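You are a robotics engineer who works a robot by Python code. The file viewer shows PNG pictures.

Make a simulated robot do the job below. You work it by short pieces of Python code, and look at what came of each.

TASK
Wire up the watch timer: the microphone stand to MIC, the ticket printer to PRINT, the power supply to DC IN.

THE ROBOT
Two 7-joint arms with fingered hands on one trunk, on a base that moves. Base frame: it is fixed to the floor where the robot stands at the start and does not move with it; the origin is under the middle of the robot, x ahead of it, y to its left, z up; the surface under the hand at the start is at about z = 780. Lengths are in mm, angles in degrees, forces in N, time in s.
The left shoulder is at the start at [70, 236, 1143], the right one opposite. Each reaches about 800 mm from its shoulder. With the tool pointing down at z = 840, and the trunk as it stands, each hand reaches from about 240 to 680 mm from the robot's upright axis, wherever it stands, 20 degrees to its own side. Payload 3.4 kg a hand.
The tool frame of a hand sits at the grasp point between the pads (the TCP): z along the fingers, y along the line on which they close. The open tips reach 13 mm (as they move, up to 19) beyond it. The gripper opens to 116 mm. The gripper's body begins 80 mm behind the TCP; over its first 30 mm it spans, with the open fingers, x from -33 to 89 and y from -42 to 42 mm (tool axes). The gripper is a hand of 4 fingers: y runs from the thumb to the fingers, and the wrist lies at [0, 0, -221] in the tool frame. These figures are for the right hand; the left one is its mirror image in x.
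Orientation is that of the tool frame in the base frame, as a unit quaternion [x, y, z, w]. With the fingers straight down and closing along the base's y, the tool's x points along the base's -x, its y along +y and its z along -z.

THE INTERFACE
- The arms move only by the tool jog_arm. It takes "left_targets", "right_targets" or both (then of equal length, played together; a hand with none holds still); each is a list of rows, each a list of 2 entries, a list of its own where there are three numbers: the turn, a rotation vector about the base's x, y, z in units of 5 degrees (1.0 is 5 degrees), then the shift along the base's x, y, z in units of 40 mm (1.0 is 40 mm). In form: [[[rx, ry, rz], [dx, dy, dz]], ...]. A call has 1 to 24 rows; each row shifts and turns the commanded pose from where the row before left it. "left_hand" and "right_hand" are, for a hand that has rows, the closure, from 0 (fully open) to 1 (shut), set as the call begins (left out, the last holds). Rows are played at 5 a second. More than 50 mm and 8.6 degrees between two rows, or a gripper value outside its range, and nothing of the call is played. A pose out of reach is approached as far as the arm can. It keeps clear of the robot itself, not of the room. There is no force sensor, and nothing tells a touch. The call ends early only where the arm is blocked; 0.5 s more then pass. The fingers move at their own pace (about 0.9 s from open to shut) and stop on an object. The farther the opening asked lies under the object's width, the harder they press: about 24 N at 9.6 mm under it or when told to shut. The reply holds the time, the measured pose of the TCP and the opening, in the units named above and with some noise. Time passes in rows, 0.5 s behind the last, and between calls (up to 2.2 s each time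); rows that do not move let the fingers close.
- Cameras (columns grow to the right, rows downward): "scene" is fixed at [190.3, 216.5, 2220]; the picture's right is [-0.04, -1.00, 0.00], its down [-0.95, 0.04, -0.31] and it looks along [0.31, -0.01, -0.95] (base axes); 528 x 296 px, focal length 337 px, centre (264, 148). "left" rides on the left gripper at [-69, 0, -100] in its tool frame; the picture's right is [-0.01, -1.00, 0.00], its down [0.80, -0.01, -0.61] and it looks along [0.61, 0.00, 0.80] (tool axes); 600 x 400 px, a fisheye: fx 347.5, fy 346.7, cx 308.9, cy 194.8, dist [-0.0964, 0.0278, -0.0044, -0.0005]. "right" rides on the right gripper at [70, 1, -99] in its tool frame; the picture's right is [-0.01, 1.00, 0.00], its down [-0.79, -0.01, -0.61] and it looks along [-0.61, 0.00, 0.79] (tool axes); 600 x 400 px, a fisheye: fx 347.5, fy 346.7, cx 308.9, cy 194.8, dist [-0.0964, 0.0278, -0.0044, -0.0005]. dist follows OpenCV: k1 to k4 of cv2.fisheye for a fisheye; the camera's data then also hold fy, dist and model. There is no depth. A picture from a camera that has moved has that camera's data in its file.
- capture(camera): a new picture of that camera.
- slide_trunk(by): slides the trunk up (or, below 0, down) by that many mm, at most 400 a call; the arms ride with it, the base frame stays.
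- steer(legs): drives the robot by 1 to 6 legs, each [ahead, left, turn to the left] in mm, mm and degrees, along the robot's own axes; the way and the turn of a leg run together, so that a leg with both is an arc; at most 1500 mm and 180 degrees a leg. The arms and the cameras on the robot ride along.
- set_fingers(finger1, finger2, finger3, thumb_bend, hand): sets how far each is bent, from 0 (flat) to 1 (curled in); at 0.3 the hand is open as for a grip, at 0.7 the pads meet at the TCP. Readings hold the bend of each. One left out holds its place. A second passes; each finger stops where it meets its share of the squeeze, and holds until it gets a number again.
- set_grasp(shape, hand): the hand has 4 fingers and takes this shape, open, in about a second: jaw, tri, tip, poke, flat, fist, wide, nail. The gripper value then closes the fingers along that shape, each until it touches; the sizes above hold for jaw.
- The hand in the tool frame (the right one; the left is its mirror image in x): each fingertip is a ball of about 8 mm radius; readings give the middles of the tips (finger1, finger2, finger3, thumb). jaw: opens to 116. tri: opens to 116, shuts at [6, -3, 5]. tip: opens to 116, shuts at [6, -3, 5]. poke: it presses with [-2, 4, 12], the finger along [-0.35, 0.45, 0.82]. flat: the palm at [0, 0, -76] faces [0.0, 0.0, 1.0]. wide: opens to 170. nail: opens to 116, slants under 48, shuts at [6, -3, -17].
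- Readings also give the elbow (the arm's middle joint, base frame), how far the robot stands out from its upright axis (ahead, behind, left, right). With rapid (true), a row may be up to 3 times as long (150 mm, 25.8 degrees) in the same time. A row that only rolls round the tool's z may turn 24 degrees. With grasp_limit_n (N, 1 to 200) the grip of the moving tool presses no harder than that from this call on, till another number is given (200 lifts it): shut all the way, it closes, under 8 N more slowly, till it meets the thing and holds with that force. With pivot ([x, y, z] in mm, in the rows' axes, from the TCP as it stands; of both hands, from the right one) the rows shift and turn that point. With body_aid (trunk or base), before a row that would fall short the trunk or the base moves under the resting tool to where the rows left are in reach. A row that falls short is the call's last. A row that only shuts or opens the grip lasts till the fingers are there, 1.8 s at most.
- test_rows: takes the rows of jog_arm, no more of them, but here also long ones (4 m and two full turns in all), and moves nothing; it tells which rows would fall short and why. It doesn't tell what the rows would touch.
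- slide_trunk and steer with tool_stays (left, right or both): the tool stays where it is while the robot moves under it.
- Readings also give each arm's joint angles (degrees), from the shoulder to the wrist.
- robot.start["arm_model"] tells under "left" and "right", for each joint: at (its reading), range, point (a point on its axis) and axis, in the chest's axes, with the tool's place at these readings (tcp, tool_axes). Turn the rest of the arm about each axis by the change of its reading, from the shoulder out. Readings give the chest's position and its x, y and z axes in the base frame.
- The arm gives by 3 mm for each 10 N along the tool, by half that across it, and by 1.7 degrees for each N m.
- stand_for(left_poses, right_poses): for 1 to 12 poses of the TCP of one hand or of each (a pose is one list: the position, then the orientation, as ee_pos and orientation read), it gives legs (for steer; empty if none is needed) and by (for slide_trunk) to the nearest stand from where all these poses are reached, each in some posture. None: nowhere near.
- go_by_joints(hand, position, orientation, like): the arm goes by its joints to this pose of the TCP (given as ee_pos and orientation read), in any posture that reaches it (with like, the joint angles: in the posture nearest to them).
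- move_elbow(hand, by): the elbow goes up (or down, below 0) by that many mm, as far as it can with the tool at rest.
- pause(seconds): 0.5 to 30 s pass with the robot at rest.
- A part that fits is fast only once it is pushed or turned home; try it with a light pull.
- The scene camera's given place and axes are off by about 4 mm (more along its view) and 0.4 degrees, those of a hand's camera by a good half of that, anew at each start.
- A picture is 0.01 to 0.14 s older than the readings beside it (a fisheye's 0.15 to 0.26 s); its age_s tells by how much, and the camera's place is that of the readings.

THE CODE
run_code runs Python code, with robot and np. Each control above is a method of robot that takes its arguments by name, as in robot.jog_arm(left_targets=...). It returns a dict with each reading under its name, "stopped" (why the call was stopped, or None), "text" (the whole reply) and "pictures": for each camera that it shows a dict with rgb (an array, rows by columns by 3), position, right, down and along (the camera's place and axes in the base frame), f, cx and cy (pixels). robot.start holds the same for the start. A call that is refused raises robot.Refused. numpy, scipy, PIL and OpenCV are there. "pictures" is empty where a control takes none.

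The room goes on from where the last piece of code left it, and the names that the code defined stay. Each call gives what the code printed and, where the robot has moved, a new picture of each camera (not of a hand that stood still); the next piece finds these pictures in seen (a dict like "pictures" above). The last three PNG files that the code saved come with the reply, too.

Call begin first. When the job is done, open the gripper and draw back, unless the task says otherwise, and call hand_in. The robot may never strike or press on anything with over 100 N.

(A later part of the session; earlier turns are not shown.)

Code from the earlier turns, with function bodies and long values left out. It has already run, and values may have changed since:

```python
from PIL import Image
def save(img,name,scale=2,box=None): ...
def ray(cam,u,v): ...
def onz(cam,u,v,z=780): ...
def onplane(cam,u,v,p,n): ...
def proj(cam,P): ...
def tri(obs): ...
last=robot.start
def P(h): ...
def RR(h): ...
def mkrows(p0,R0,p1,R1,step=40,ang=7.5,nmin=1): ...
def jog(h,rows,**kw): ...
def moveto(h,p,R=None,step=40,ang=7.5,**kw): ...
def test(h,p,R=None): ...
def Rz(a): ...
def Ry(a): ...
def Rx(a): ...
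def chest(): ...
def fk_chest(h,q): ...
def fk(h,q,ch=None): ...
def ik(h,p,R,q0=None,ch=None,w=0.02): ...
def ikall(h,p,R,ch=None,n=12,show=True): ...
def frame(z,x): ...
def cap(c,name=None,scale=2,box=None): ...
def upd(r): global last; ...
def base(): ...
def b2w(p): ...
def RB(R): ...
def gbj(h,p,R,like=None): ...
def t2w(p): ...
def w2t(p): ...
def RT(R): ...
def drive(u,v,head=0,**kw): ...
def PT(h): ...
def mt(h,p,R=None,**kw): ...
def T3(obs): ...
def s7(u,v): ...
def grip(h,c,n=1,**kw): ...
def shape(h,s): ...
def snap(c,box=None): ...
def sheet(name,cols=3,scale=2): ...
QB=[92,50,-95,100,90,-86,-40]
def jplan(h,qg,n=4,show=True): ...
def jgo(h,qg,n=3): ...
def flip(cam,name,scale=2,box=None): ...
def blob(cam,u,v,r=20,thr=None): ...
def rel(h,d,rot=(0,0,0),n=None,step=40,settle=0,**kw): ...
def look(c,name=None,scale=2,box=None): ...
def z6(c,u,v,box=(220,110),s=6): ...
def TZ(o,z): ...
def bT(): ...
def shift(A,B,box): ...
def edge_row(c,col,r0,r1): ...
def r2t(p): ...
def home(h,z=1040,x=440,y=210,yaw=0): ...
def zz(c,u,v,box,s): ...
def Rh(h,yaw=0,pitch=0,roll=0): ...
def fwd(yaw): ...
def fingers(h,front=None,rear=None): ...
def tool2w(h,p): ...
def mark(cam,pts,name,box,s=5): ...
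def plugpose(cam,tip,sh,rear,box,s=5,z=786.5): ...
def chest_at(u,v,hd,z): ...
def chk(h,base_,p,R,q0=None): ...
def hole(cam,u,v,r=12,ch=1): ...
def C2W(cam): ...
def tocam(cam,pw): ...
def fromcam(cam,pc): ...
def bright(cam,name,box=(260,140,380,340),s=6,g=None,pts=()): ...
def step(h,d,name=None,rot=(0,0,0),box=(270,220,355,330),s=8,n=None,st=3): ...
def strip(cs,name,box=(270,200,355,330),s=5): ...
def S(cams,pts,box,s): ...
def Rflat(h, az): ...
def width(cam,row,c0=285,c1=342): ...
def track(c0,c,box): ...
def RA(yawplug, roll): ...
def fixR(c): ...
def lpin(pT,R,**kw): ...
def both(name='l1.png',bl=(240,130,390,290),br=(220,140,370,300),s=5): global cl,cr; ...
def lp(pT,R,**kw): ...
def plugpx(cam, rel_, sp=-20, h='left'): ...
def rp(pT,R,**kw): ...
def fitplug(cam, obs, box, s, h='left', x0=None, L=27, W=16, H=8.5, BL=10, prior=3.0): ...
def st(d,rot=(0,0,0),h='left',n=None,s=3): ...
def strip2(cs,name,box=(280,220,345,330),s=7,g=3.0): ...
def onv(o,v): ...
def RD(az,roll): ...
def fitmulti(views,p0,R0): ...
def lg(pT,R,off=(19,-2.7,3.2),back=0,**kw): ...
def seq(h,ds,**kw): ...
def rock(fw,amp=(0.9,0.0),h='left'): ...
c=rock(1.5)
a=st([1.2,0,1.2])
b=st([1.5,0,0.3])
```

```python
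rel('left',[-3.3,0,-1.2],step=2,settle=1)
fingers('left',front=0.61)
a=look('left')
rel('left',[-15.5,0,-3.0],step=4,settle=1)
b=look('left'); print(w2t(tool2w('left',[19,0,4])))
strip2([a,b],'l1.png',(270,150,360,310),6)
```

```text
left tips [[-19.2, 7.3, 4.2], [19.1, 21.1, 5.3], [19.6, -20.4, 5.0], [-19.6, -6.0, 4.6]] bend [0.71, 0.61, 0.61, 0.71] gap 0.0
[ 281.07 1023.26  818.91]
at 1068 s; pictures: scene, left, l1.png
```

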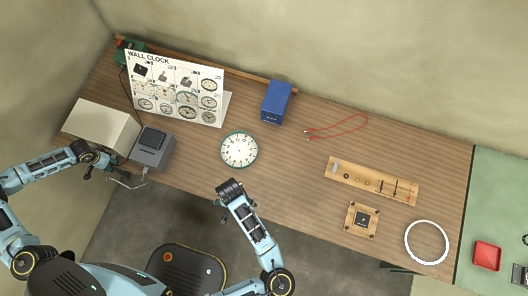

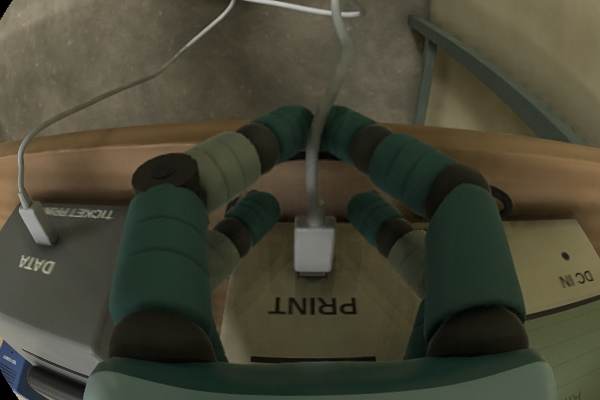

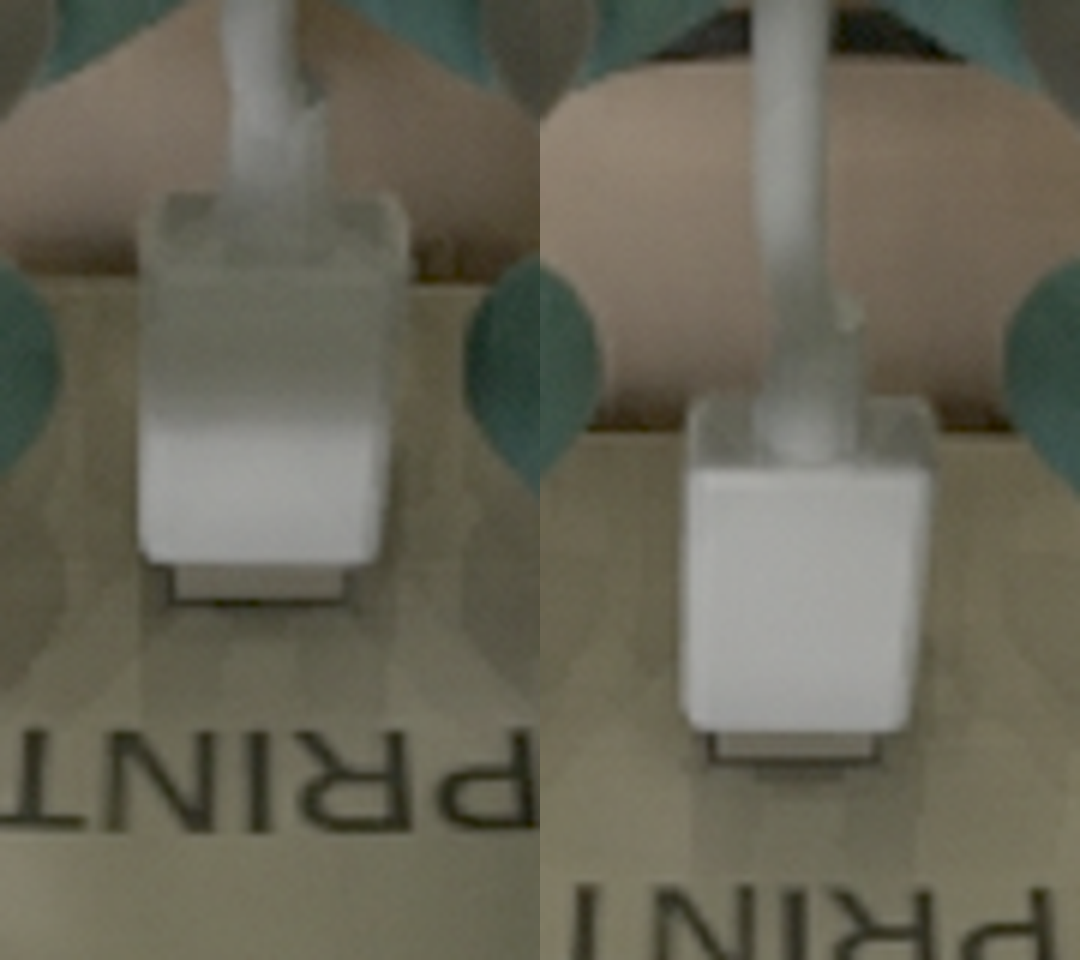

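```python
rel('left',[-2.0,0.4,0],step=2,settle=1)
fingers('left',front=0.71)
a=look('left')
b=st([3,0,0]); c=st([3,0,0.2])
strip2([a,b,c],'l1.png',(280,170,350,320),6)
```

```text
left tips [[-19.2, 7.3, 4.2], [18.8, 7.7, 5.2], [18.8, -8.5, 4.5], [-17.6, -5.6, 3.0]] bend [0.71, 0.7, 0.69, 0.71] gap 0.0
cmd [3, 0, 0] pinch [ 280.04 1022.58  814.77] [18.8  7.7  5.2 18.8 -8.5  4.5]
cmd [3, 0, 0.2] pinch [ 284.1  1024.    814.87] [18.7  9.   5.1 19.7 -7.8  3.6]
at 1076 s; pictures: scene, l1.png
```

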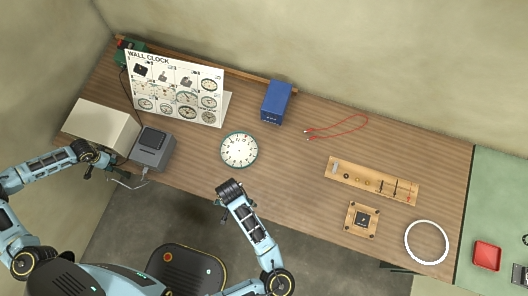

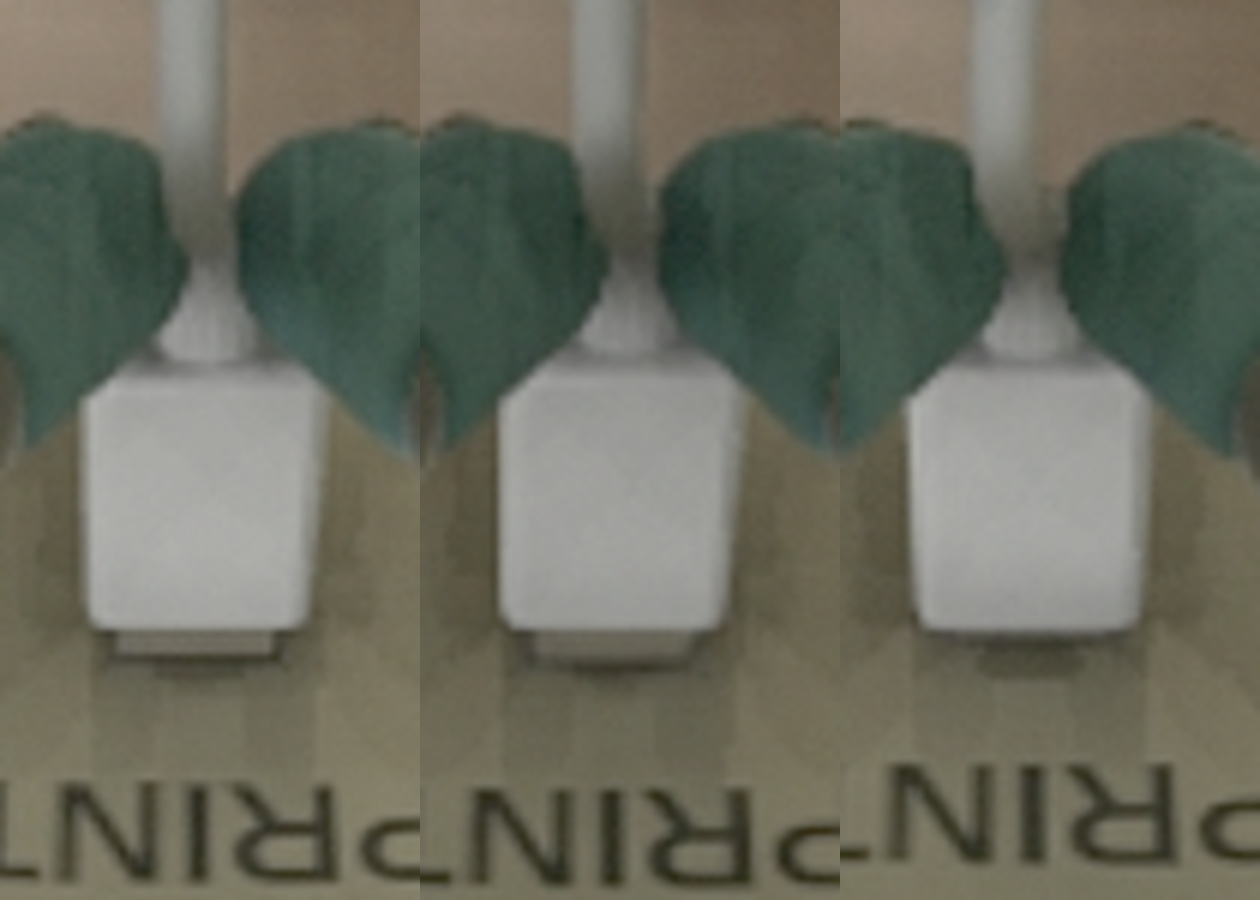

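```python
a=st([2.5,0.3,0.2]); b=st([2.0,0,0])
strip2([c,a,b],'l1.png',(280,170,350,320),6)
```

```text
cmd [2.5, 0.3, 0.2] pinch [ 284.73 1023.7   814.83] [18.7  9.   5.1 19.7 -7.8  3.6]
cmd [2.0, 0, 0] pinch [ 286.86 1023.4   816.23] [18.7  9.   5.1 19.2 -9.3  4.6]
at 1079 s; pictures: scene, l1.png
```

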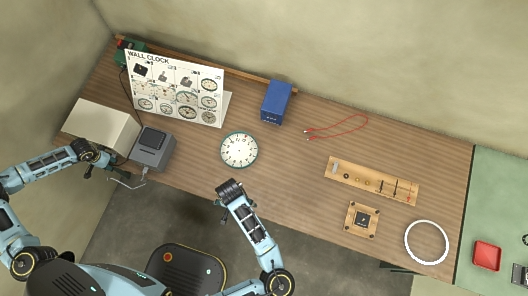

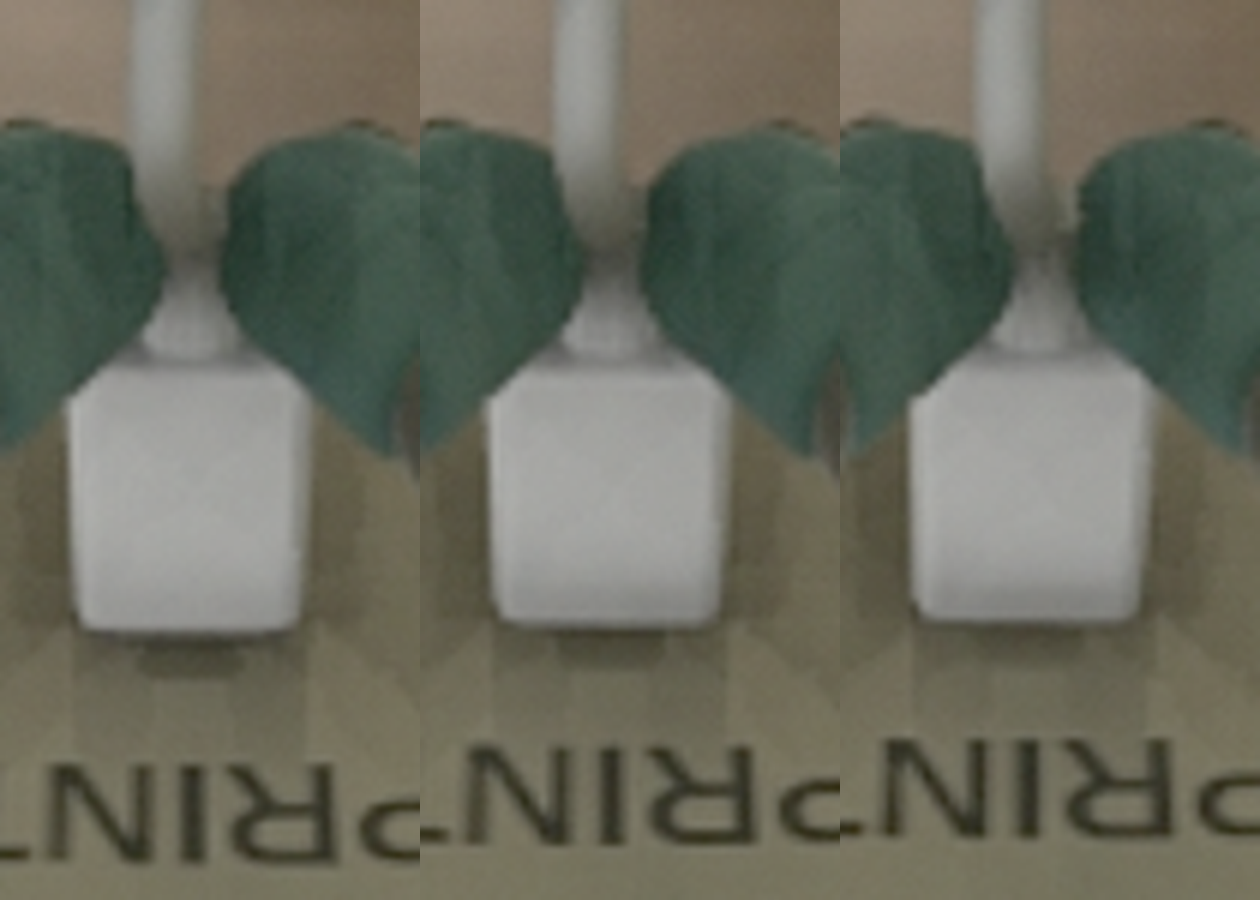

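```python
c=st([2.0,0,0.4]); a=st([1.5,0,0])
strip2([b,c,a],'l1.png',(285,220,345,315),7)
```

```text
cmd [2.0, 0, 0.4] pinch [ 286.73 1022.8   816.05] [18.7  9.   5.1 19.2 -9.3  4.6]
cmd [1.5, 0, 0] pinch [ 287.96 1022.9   814.95] [18.7  9.   5.1 19.2 -9.3  4.6]
at 1081 s; pictures: scene, l1.png
```

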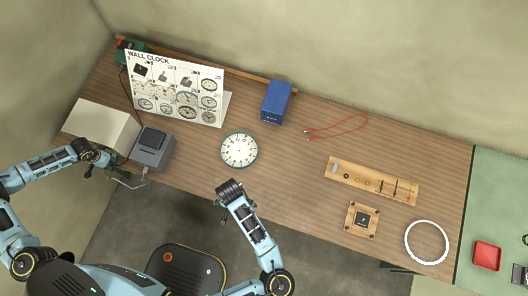

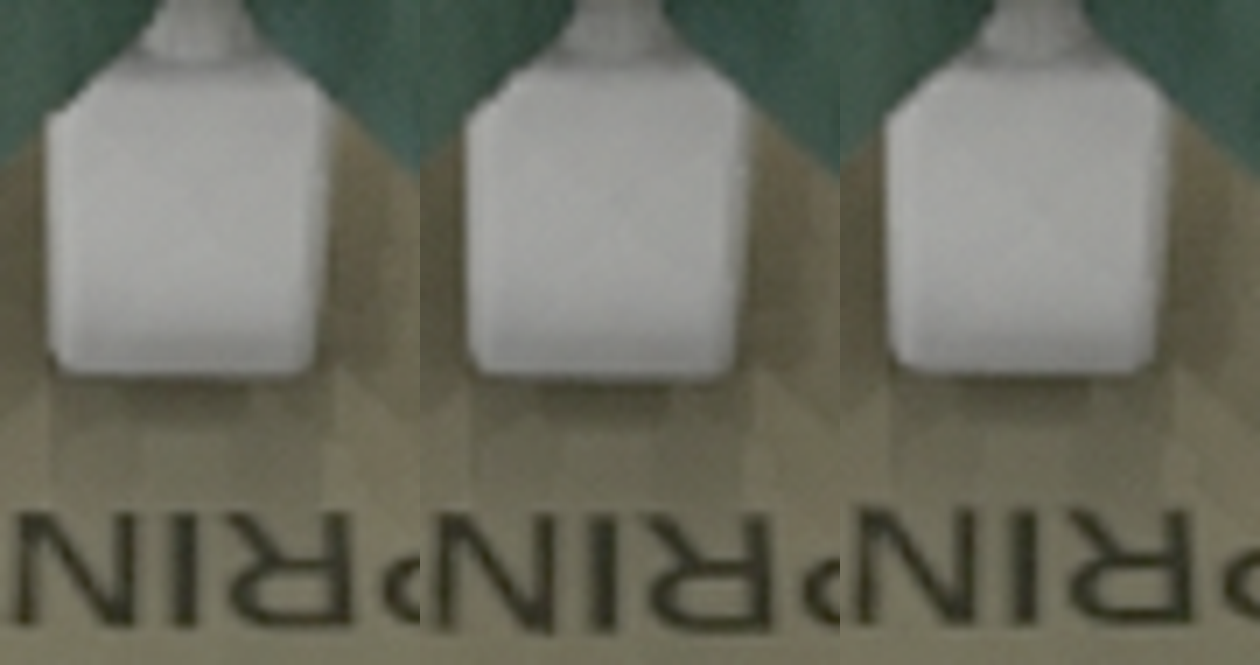

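```python
b=st([-6,0,0],s=2); c=st([-2.5,0,0],s=2)
fingers('left',front=0.58,rear=0.5)
rel('left',[-2,0,30],step=8)
strip2([a,b,c],'l1.png',(285,220,345,315),7)
mt('left',[265,1030,900],Rh('left',0,15),step=15)
cl=look('left','l0.png',2)
```

```text
cmd [-6, 0, 0] pinch [ 286.45 1022.28  816.21] [18.7  9.   5.1 19.2 -9.3  4.6]
cmd [-2.5, 0, 0] pinch [ 286.3  1023.81  817.02] [18.7  9.   5.1 18.7 -8.9  4.4]
left tips [[-19.1, 35.8, 4.5], [18.8, 27.1, 3.9], [18.5, -25.8, 5.1], [-17.5, -37.1, 5.5]] bend [0.51, 0.57, 0.57, 0.5] gap 57.8
left T [ 263.94 1030.67  902.6 ] err [-1.06  0.67  2.6 ] ang 0.14 j [98.3, 61.4, -113.1, 87.5, -79.2, 88.2, 113.2] elbowT [  41.48 1125.14 1195.5 ]
at 1088 s; pictures: scene, left, l1.png, l0.png
```

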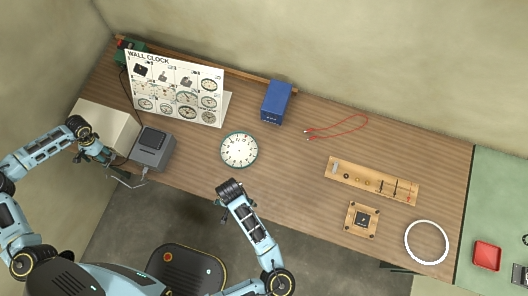

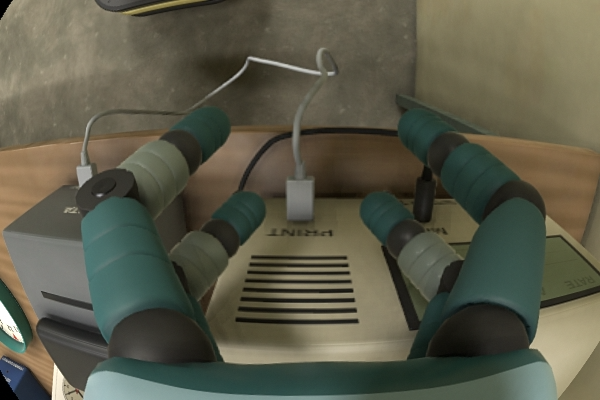

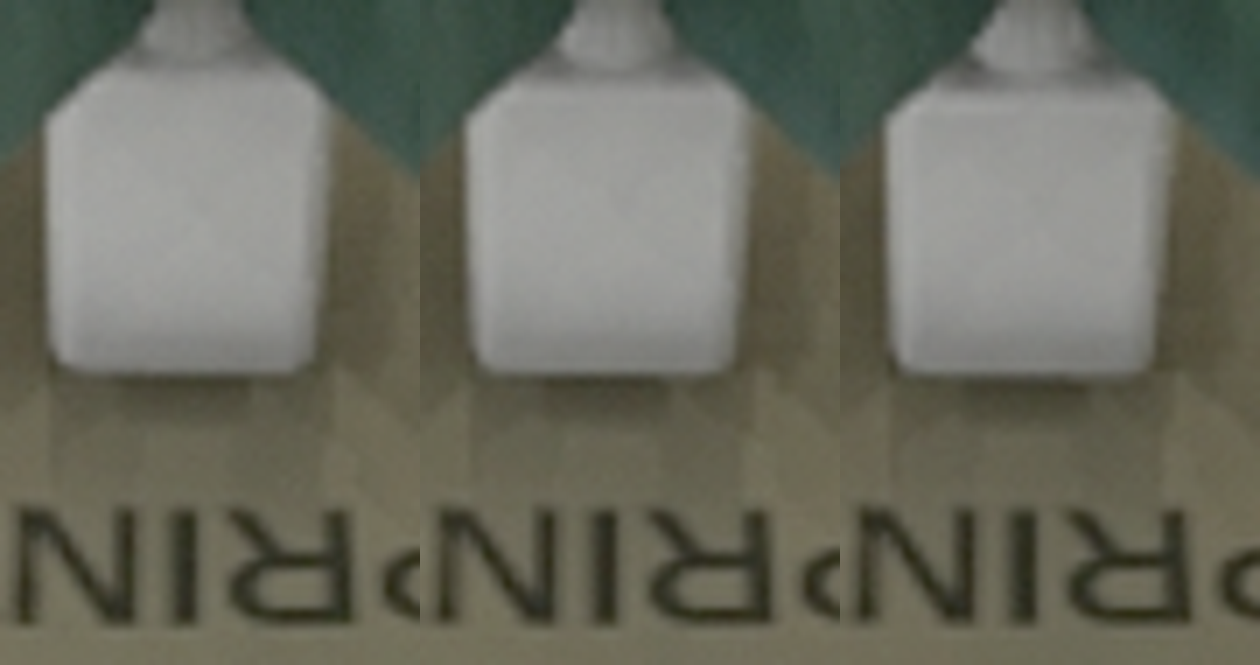

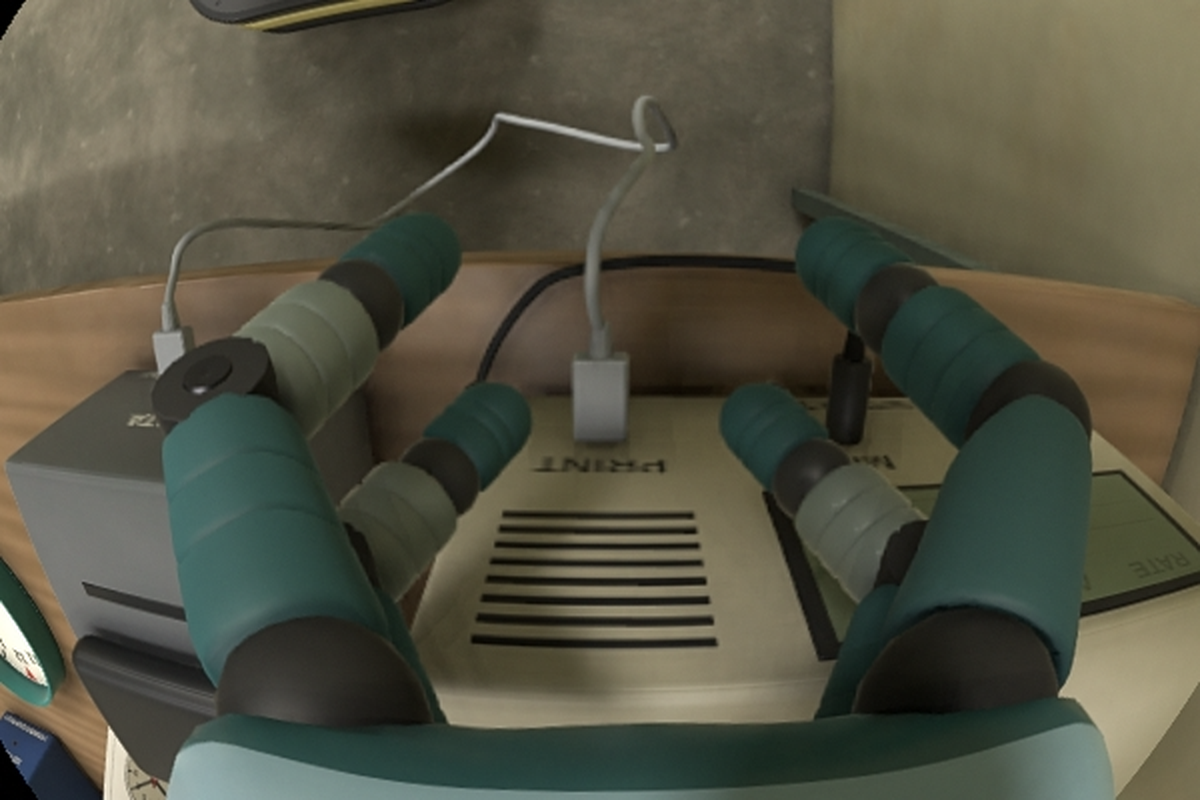

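```python
mt('left',[240,950,1030],Rh('left',0,0))
print(QB, bT(), last['chest position'])
qg,e,mg=ik('left',t2w([260,880,1040]),RT(Rh('left',0)),np.array([85,55,-75,115,85,-98,-35.])); print(qg,e,mg)
_=jplan('left',qg,6)
```

```text
left T [ 238.32  949.35 1028.7 ] err [-1.68 -0.65 -1.3 ] ang 0.27 j [110.6, 69.7, -100.8, 115.1, -80.0, 94.6, 134.7] elbowT [   1.97 1142.44 1221.4 ]
[92, 50, -95, 100, 90, -86, -40] [-182.69  659.7     0.2 ] [64.6, 678.5, 1183.2]
[109.24  55.51 -98.66 109.42 102.6  -93.32 -36.83] 0.002653751383063415 21.676416795203167
[ 110.37   67.34 -100.44  114.15  -49.57   63.28  106.11] tcpT [ 247.48  788.91 1089.93] wrist [ 240.75  938.66 1252.86] elbow [  11.36 1137.34 1223.7 ]
[ 110.15   64.97 -100.09  113.21  -19.13   31.96   77.52] tcpT [ 299.66  717.52 1210.26] wrist [ 245.33  927.48 1254.82] elbow [  20.76 1131.75 1226.78]
[109.92  62.61 -99.73 112.26  11.3    0.64  48.94] tcpT [ 392.57  747.72 1272.24] wrist [ 249.55  916.   1256.65] elbow [  29.96 1125.76 1229.71]
[109.7   60.24 -99.37 111.32  41.73 -30.68  20.35] tcpT [ 452.38  817.49 1214.78] wrist [ 253.41  904.25 1258.37] elbow [  38.95 1119.37 1232.48]
[109.47  57.88 -99.02 110.37  72.17 -62.    -8.24] tcpT [ 404.52  863.12 1097.53] wrist [ 256.89  892.23 1259.95] elbow [  47.7  1112.6  1235.08]
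[109.24  55.51 -98.66 109.42 102.6  -93.32 -36.83] tcpT [ 260.  880. 1040.] wrist [ 259.99  879.98 1261.4 ] elbow [  56.2  1105.46 1237.53]
at 1090 s; pictures: scene, left
```

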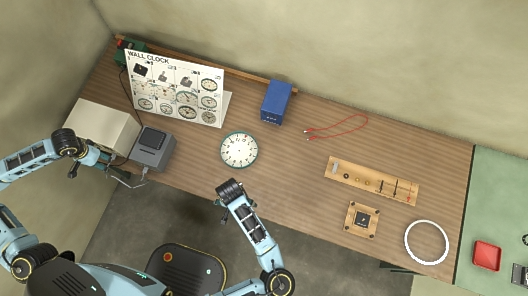

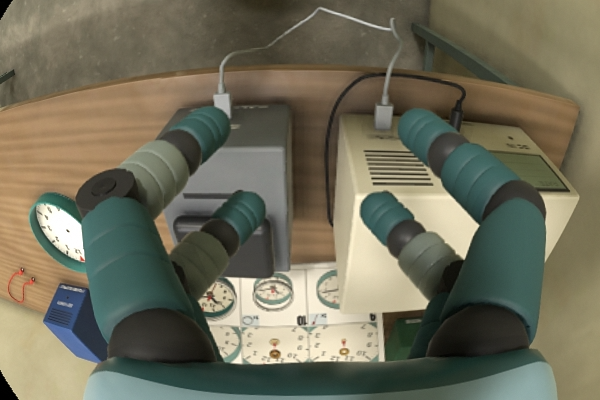

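```python
jgo('left',qg,3)
mt('right',[250,430,1020],Rh('right',0))
drive(-170,215,0)
drive(160,215,0)
print(PT('left'),PT('right'),last['chest position'])
fingers('left',front=0.6,rear=0.3)
mt('left',[680,300,950],Rh('left',60))
mt('left',[700,225,880],Rh('left',128))
cl=look('left','l0.png',2)
```

```text
left at [ 534.4  565.  1210.8] err [ 1.45 -1.21  0.54] ang 0.47 j [115.6, 64.7, -105.5, 113.7, -15.9, 31.4, 75.8] elbow [412.9, 1051.8, 1236.6]
left at [ 711.1  607.4 1216.1] err [0.02 1.35 1.32] ang 0.18 j [118.0, 59.7, -108.3, 112.0, 40.1, -28.7, 25.9] elbow [424.1, 1035.1, 1248.4]
left at [ 553.6  732.1 1039. ] err [ 0.6  -0.15 -1.  ] ang 0.16 j [107.4, 56.0, -95.5, 110.1, 102.0, -94.9, -36.3] elbow [441.0, 1018.2, 1231.6]
right T [ 250.37  431.27 1019.  ] err [ 0.37  1.27 -1.  ] ang 0.49 j [75.2, 57.1, -62.3, 114.7, 88.4, -107.1, -34.4] elbowT [  55.49  212.19 1152.6 ]
base T [-168.33  212.78    0.  ] 0.3000000000000007 stands out [492.0, 263.0, 510.0, 528.0]
base T [156.85 207.99   0.  ] 0.0 stands out [493.0, 263.0, 513.0, 525.0]
[ 597.2  431.4 1039.8] [ 584.73  -15.46 1017.8 ] [224.8, 143.9, 1184.4]
left tips [[-18.7, 56.9, 5.0], [19.0, 21.9, 3.7], [18.5, -22.9, 5.2], [-17.9, -65.9, 5.9]] bend [0.36, 0.6, 0.6, 0.28] gap 107.8
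left T [679.13 300.67 948.  ] err [-0.87  0.67 -2.  ] ang 0.21 j [96.0, 24.1, -100.2, 81.0, 96.7, -83.2, 25.9] elbowT [ 485.78  534.28 1202.7 ]
left T [701.93 224.95 881.6 ] err [ 1.93 -0.05  1.6 ] ang 0.31 j [87.2, 5.0, -102.5, 58.7, 94.1, -77.8, 91.7] elbowT [ 498.73  444.39 1168.2 ]
at 1108 s; pictures: scene, right, left, l0.png
```

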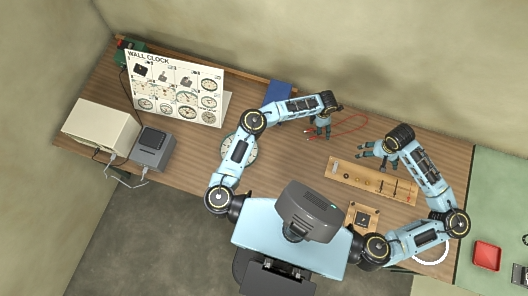

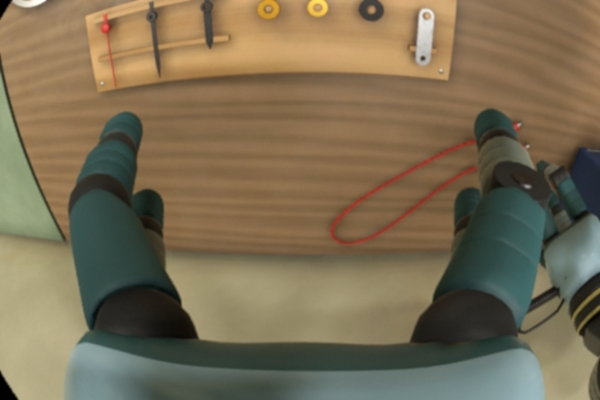

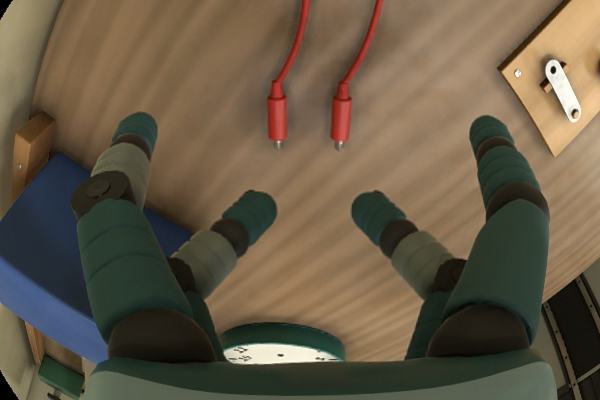

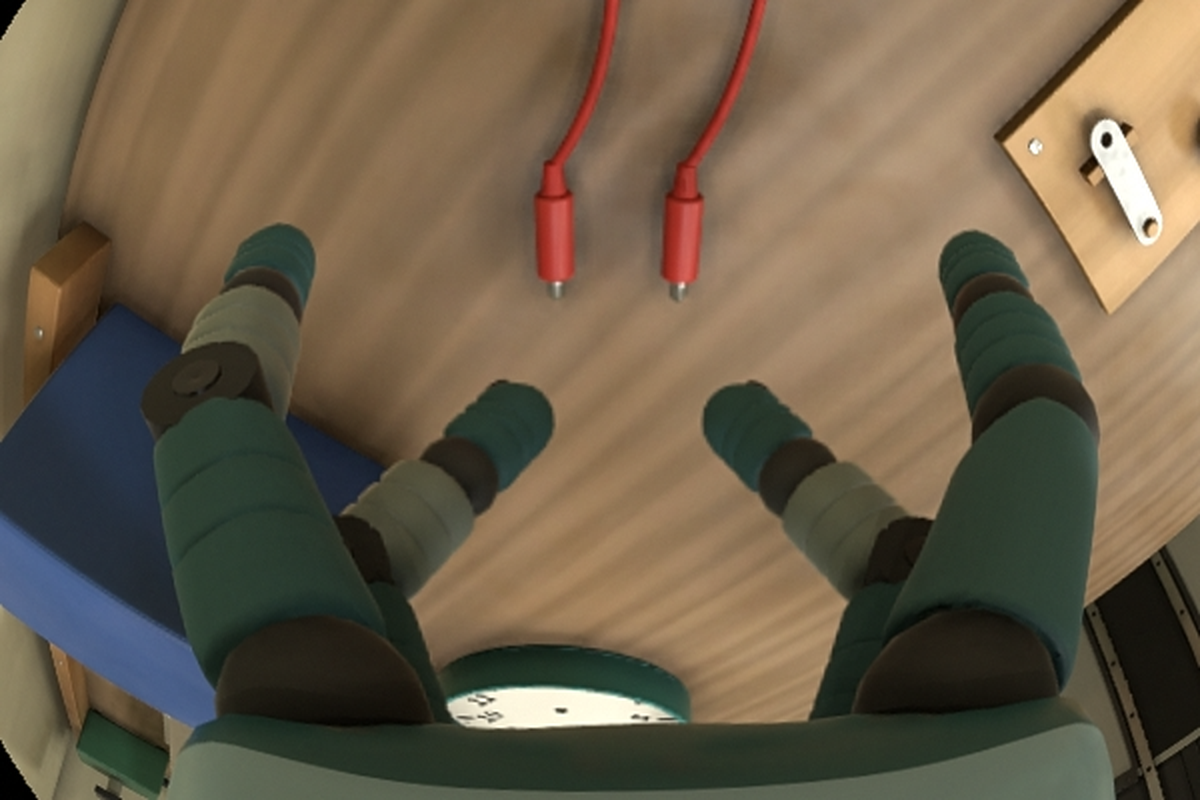

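```python
red0=cl
for nm,pts in (('A',[(556,297),(556,281),(555,196)]),('B',[(679,299),(680,281),(685,199)])):
    plugpose(cl,*pts,(0,0),2,z=787.5)
mt('left',[630,340,900],Rh('left',60))
RL=Rh('left',0,-2)
lp([625,405,860],RL)
V=[]
for p in [(630,408,822),(630,452,822),(645,440,812),(645,420,812)]:
    lp(p,RL,step=12); V.append(look('left'))
box=(230,220,390,350)
Image.fromarray(np.vstack([np.hstack([bright(c,None,box,4) for c in V[0:2]]),np.hstack([bright(c,None,box,4) for c in V[2:4]])])).save('l1.png')
```

```text
[[693.61 269.06 787.5 ]
 [697.08 264.29 787.5 ]
 [714.68 240.79 787.5 ]] yaw 126.70017422564813 pin 5.903840806066341 body 29.356406960866394
[[662.3  245.02 787.5 ]
 [666.42 239.81 787.5 ]
 [683.84 217.41 787.5 ]] yaw 127.9644109783739 pin 6.647329397628077 body 28.378472547438854
left T [629.27 340.69 899.4 ] err [-0.73  0.69 -0.6 ] ang 0.27 j [92.2, 36.5, -103.2, 98.6, 89.8, -77.7, 31.8] elbowT [ 463.75  588.07 1184.  ]
left T [606.16 404.43 866.5 ] err [ 0.39 -0.57  0.17] ang 0.25 j [90.0, 49.3, -106.7, 107.8, 83.1, -73.3, -30.4] elbowT [ 422.44  637.71 1173.4 ]
left T [612.49 407.77 829.7 ] err [ 1.72 -0.23  1.37] ang 0.36 j [87.7, 47.4, -110.2, 104.2, 80.7, -68.5, -30.8] elbowT [ 428.93  634.38 1161.6 ]
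left T [609.15 451.92 827.8 ] err [-1.62 -0.08 -0.53] ang 0.3 j [87.6, 55.0, -110.2, 105.5, 80.7, -67.6, -37.1] elbowT [ 402.3   658.88 1163.7 ]
left T [624.45 441.33 818.9 ] err [-1.32  1.33  0.57] ang 0.27 j [86.0, 50.4, -109.5, 100.4, 81.3, -67.0, -37.5] elbowT [ 414.55  643.93 1157.3 ]
left T [627.02 420.28 819.  ] err [1.25 0.28 0.67] ang 0.3 j [86.8, 46.9, -110.7, 99.5, 81.9, -66.5, -35.4] elbowT [ 427.96  628.99 1160.2 ]
at 1119 s; pictures: scene, left, l1.png
```

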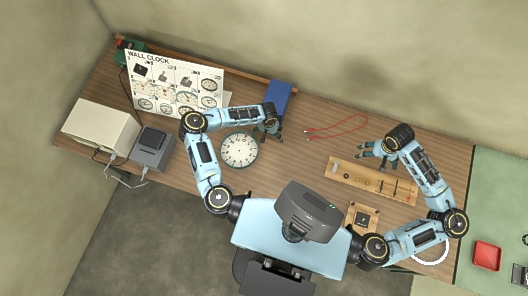

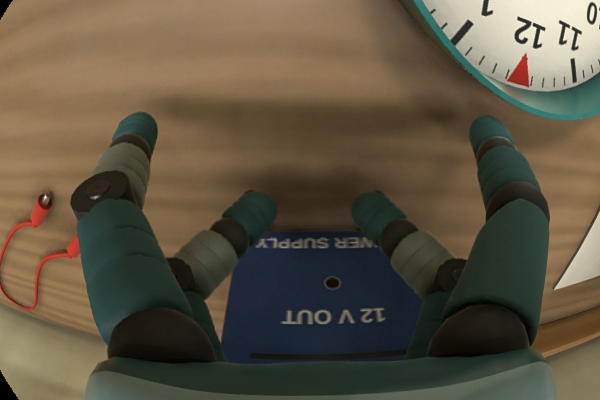

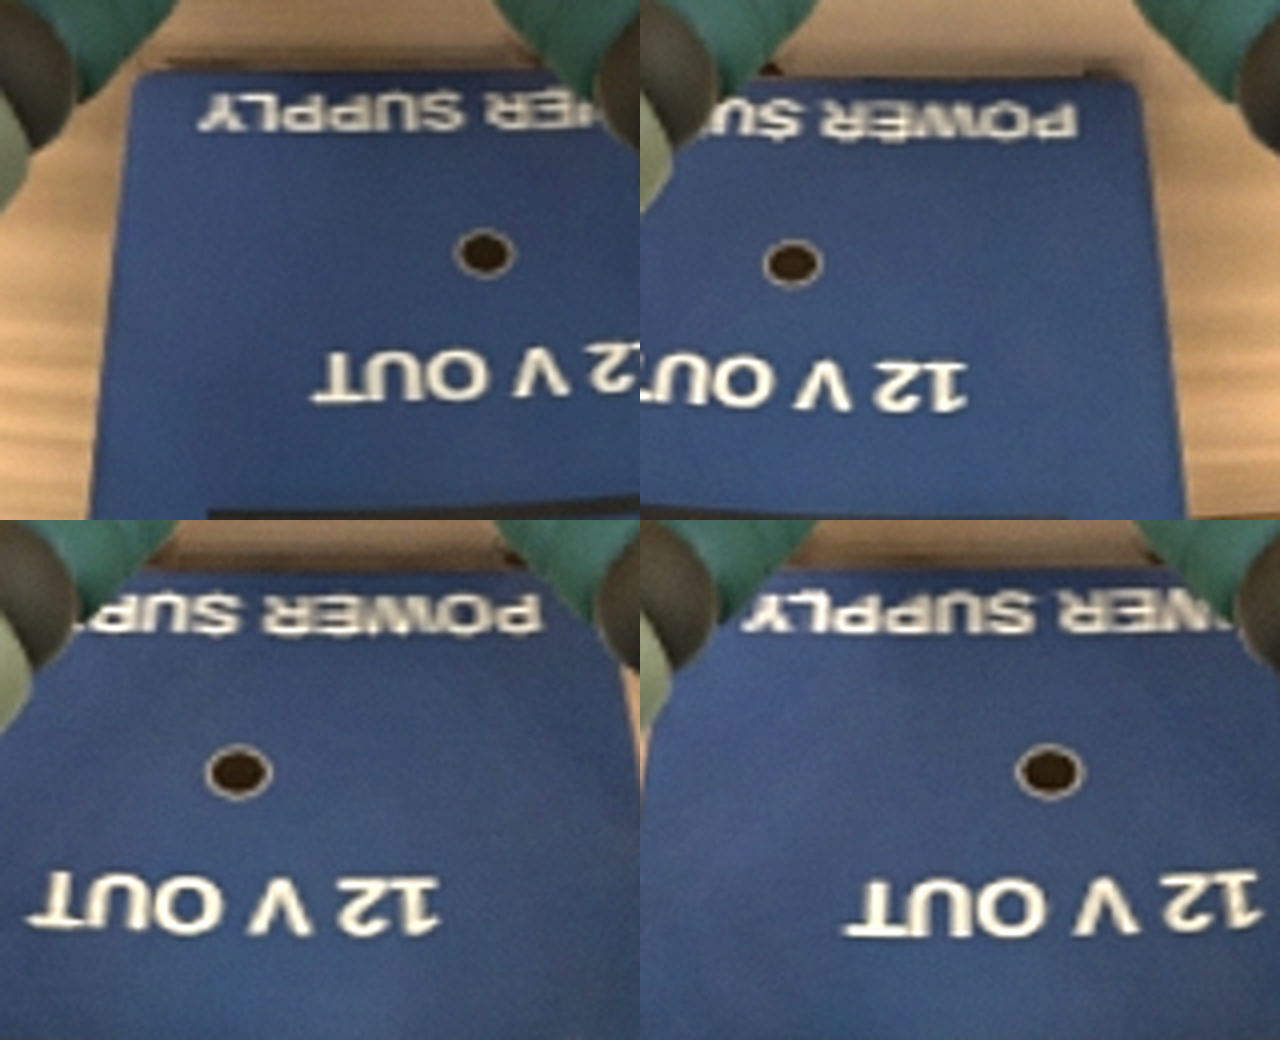

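```python
obs=[zz(V[0],485,253,box,4),zz(V[1],153,263,box,4),zz(V[2],239,253,box,4),zz(V[3],410,253,box,4)]
SK,e=T3(obs); print(SK,e)
A=TZ(zz(V[0],140,71,box,4),783);B=TZ(zz(V[1],495,82,box,4),783); print(A,B,'face yaw',-np.degrees(np.arctan2(B[0]-A[0],B[1]-A[1])))
fingers('left',front=0.615,rear=0.2)
mt('left',[625,400,880],RL)
mt('left',[660,300,890],Rh('left',64))
RA_=Rh('left',127,0)
lp([709.7,247.5,830],RA_)
lp([709.7,247.5,803],RA_,step=10)
cl=look('left'); bright(cl,'l1.png',(250,120,380,290),5,pts=[tool2w('left',[19,0,20])])
```

```text
[689.77 431.69 818.62] [0.3, 0.7, 1.0, 0.7]
[691.92 382.72 783.  ] [690.55 480.22 783.  ] face yaw 0.8076628611812072
left tips [[-19.1, 75.8, 1.3], [19.0, 21.9, 3.7], [19.4, -21.4, 5.3], [-18.0, -74.5, 0.7]] bend [0.21, 0.61, 0.61, 0.22] gap 134.9
left T [625.34 398.61 878.8 ] err [ 0.34 -1.39 -1.2 ] ang 0.37 j [92.1, 46.5, -106.3, 103.9, 85.9, -74.5, -32.0] elbowT [ 431.54  626.28 1181.9 ]
left T [660.77 300.07 888.4 ] err [ 0.77  0.07 -1.6 ] ang 0.25 j [89.3, 25.7, -101.8, 85.6, 90.1, -77.6, 33.7] elbowT [ 481.04  543.18 1175.4 ]
left T [721.67 232.69 840.  ] err [0.54 0.37 3.  ] ang 0.31 j [80.3, 1.2, -99.2, 46.8, 89.2, -76.5, 83.6] elbowT [ 491.23  428.54 1132.9 ]
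left T [720.   231.74 809.7 ] err [-1.13 -0.58 -0.3 ] ang 0.31 j [77.7, -1.0, -102.1, 42.4, 90.1, -72.9, 81.9] elbowT [ 488.73  420.12 1119.8 ]
at 1130 s; pictures: scene, left, l1.png
```

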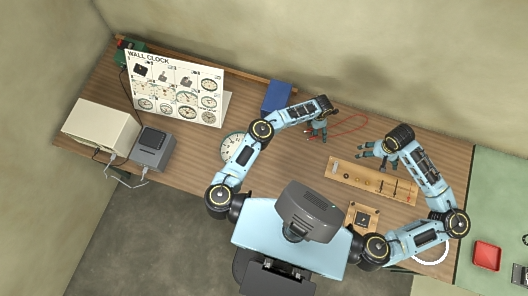

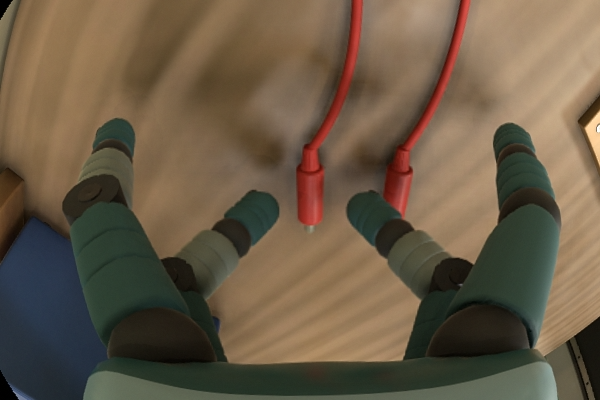

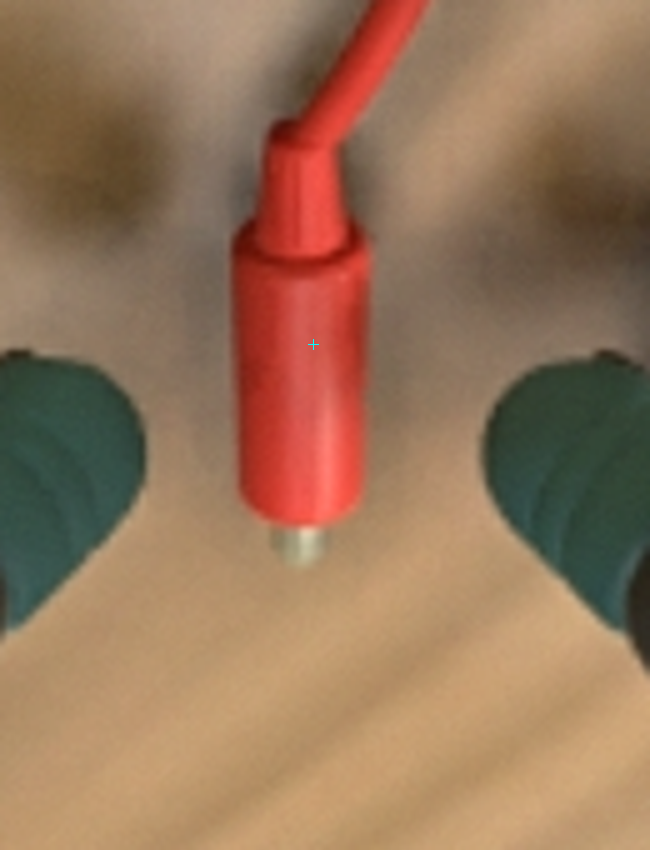

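```python
d=RA_.apply([-2.3,1.0,0]); d[2]=0
rel('left',d+[0,0,-10],step=5)
rel('left',[0,0,795-PT('left')[2]],step=2,settle=1); print(PT('left'))
a=look('left')
fingers('left',front=0.71)
b=look('left'); print(PT('left'))
rel('left',[0,0,25],step=8); c=look('left')
strip([a,b,c],'l1.png',(275,160,355,285),5)
```

```text
[721.5  232.31 795.7 ]
left tips [[-19.1, 75.8, 1.3], [19.4, 9.7, 4.8], [19.7, -9.4, 5.6], [-18.0, -74.5, 0.7]] bend [0.21, 0.69, 0.69, 0.22] gap 135.0
[721.76 231.34 798.6 ]
at 1136 s; pictures: scene, left, l1.png
```

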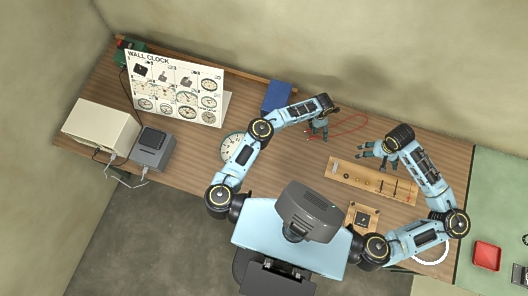

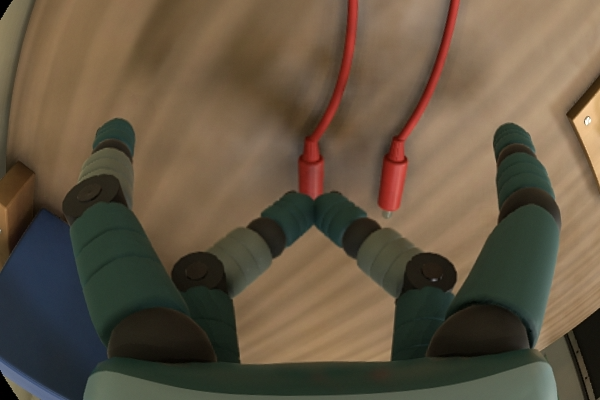

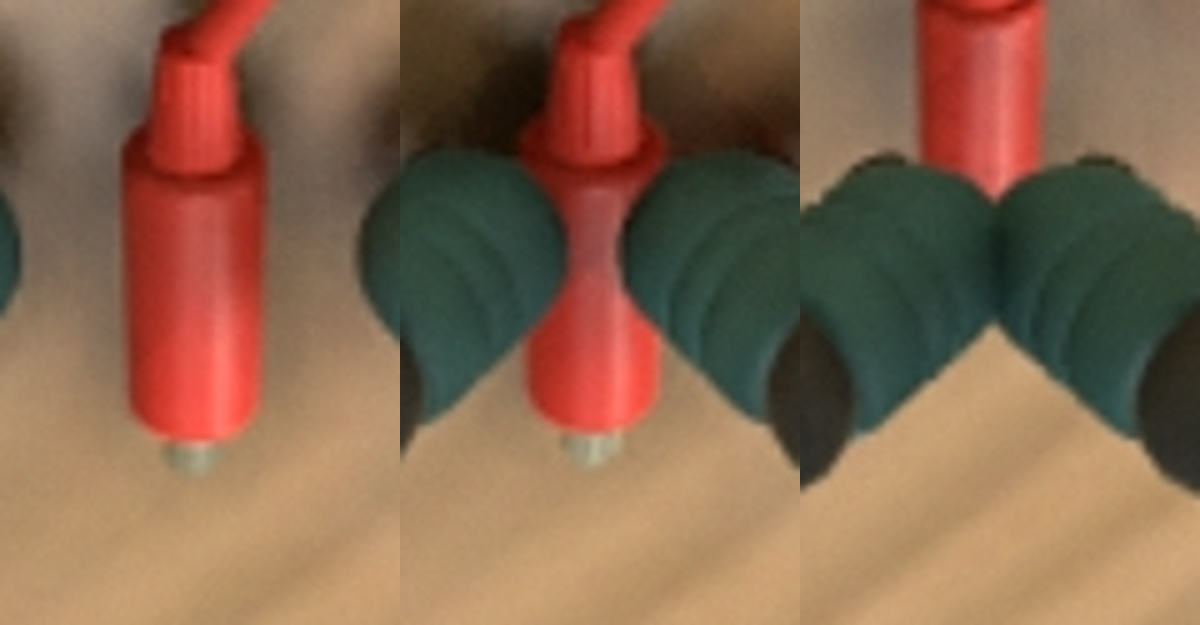

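```python
fingers('left',front=0.62)
rel('left',[0,0,-20],step=7,settle=1); print(PT('left'))
for dz in (-4,-2,-1.5,-1.5):
    rel('left',[0,0,dz],step=2,settle=2); print(dz,PT('left'),last['left_fingertips'][1:3])
a=look('left'); strip([a],'l1.png',(265,160,365,285),6)
```

```text
left tips [[-19.1, 75.8, 1.3], [18.7, 19.4, 4.3], [18.8, -18.6, 5.4], [-18.0, -74.5, 0.7]] bend [0.21, 0.63, 0.62, 0.22] gap 135.0
[722.45 232.34 801.1 ]
-4 [721.92 231.18 797.2 ] [[18.7, 19.4, 4.3], [19.2, -20.2, 4.7]]
-2 [721.24 232.42 794.  ] [[18.7, 19.4, 4.3], [19.2, -20.2, 4.7]]
-1.5 [722.52 232.16 793.8 ] [[18.7, 19.4, 4.3], [18.3, -18.6, 5.3]]
-1.5 [722.39 232.21 793.7 ] [[18.7, 19.4, 4.3], [18.3, -18.6, 5.3]]
at 1142 s; pictures: scene, left, l1.png
```

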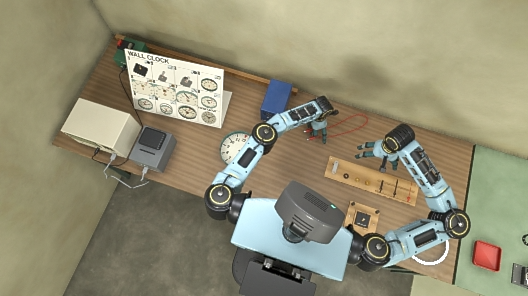

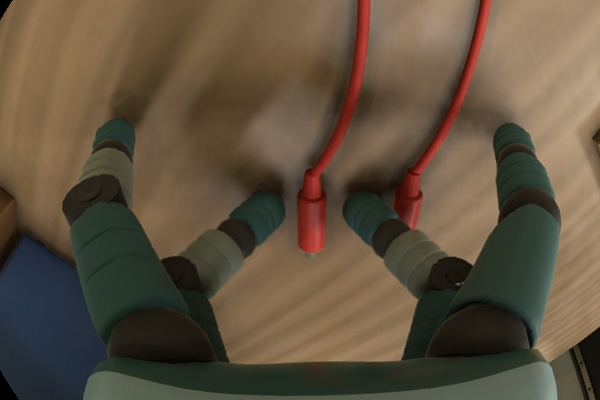

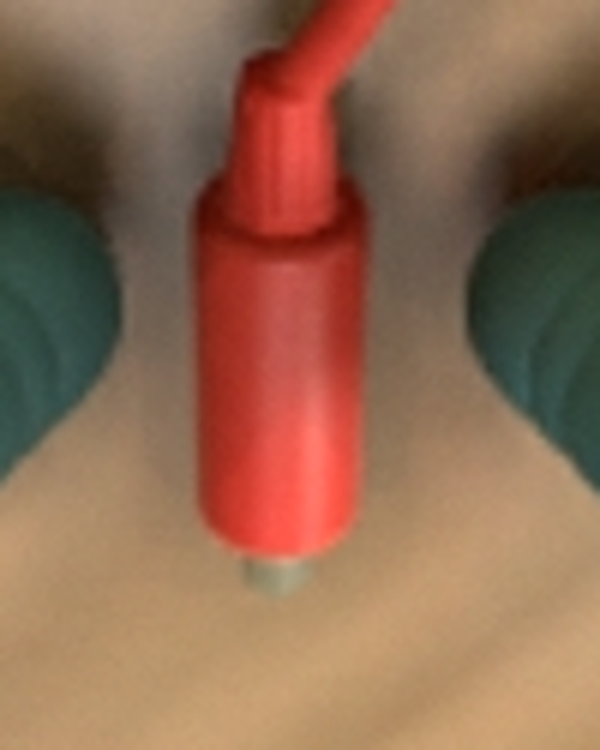

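```python
rel('left',RA_.apply([-0.7,0.6,0]),step=2,settle=1)
fingers('left',front=0.665); a=look('left'); print(PT('left'))
fingers('left',front=0.695); b=look('left'); print(PT('left'))
rel('left',[0,0,14],step=5); c=look('left'); print(last['left_fingertips'])
strip([a,b,c],'l1.png',(275,160,355,285),5)
```

```text
left tips [[-19.1, 75.8, 1.3], [19.0, 14.3, 4.9], [19.4, -13.4, 5.9], [-18.0, -74.5, 0.7]] bend [0.21, 0.66, 0.66, 0.22] gap 135.0
[722.68 232.   793.3 ]
left tips [[-19.1, 75.8, 1.3], [19.0, 11.0, 4.7], [18.5, -11.7, 5.3], [-18.0, -74.5, 0.7]] bend [0.21, 0.68, 0.67, 0.22] gap 135.0
[722.83 232.17 793.1 ]
[[-19.1, 75.8, 1.3], [19.0, 11.0, 4.7], [18.7, -10.9, 5.2], [-18.0, -74.5, 0.7]]
at 1148 s; pictures: scene, left, l1.png
```

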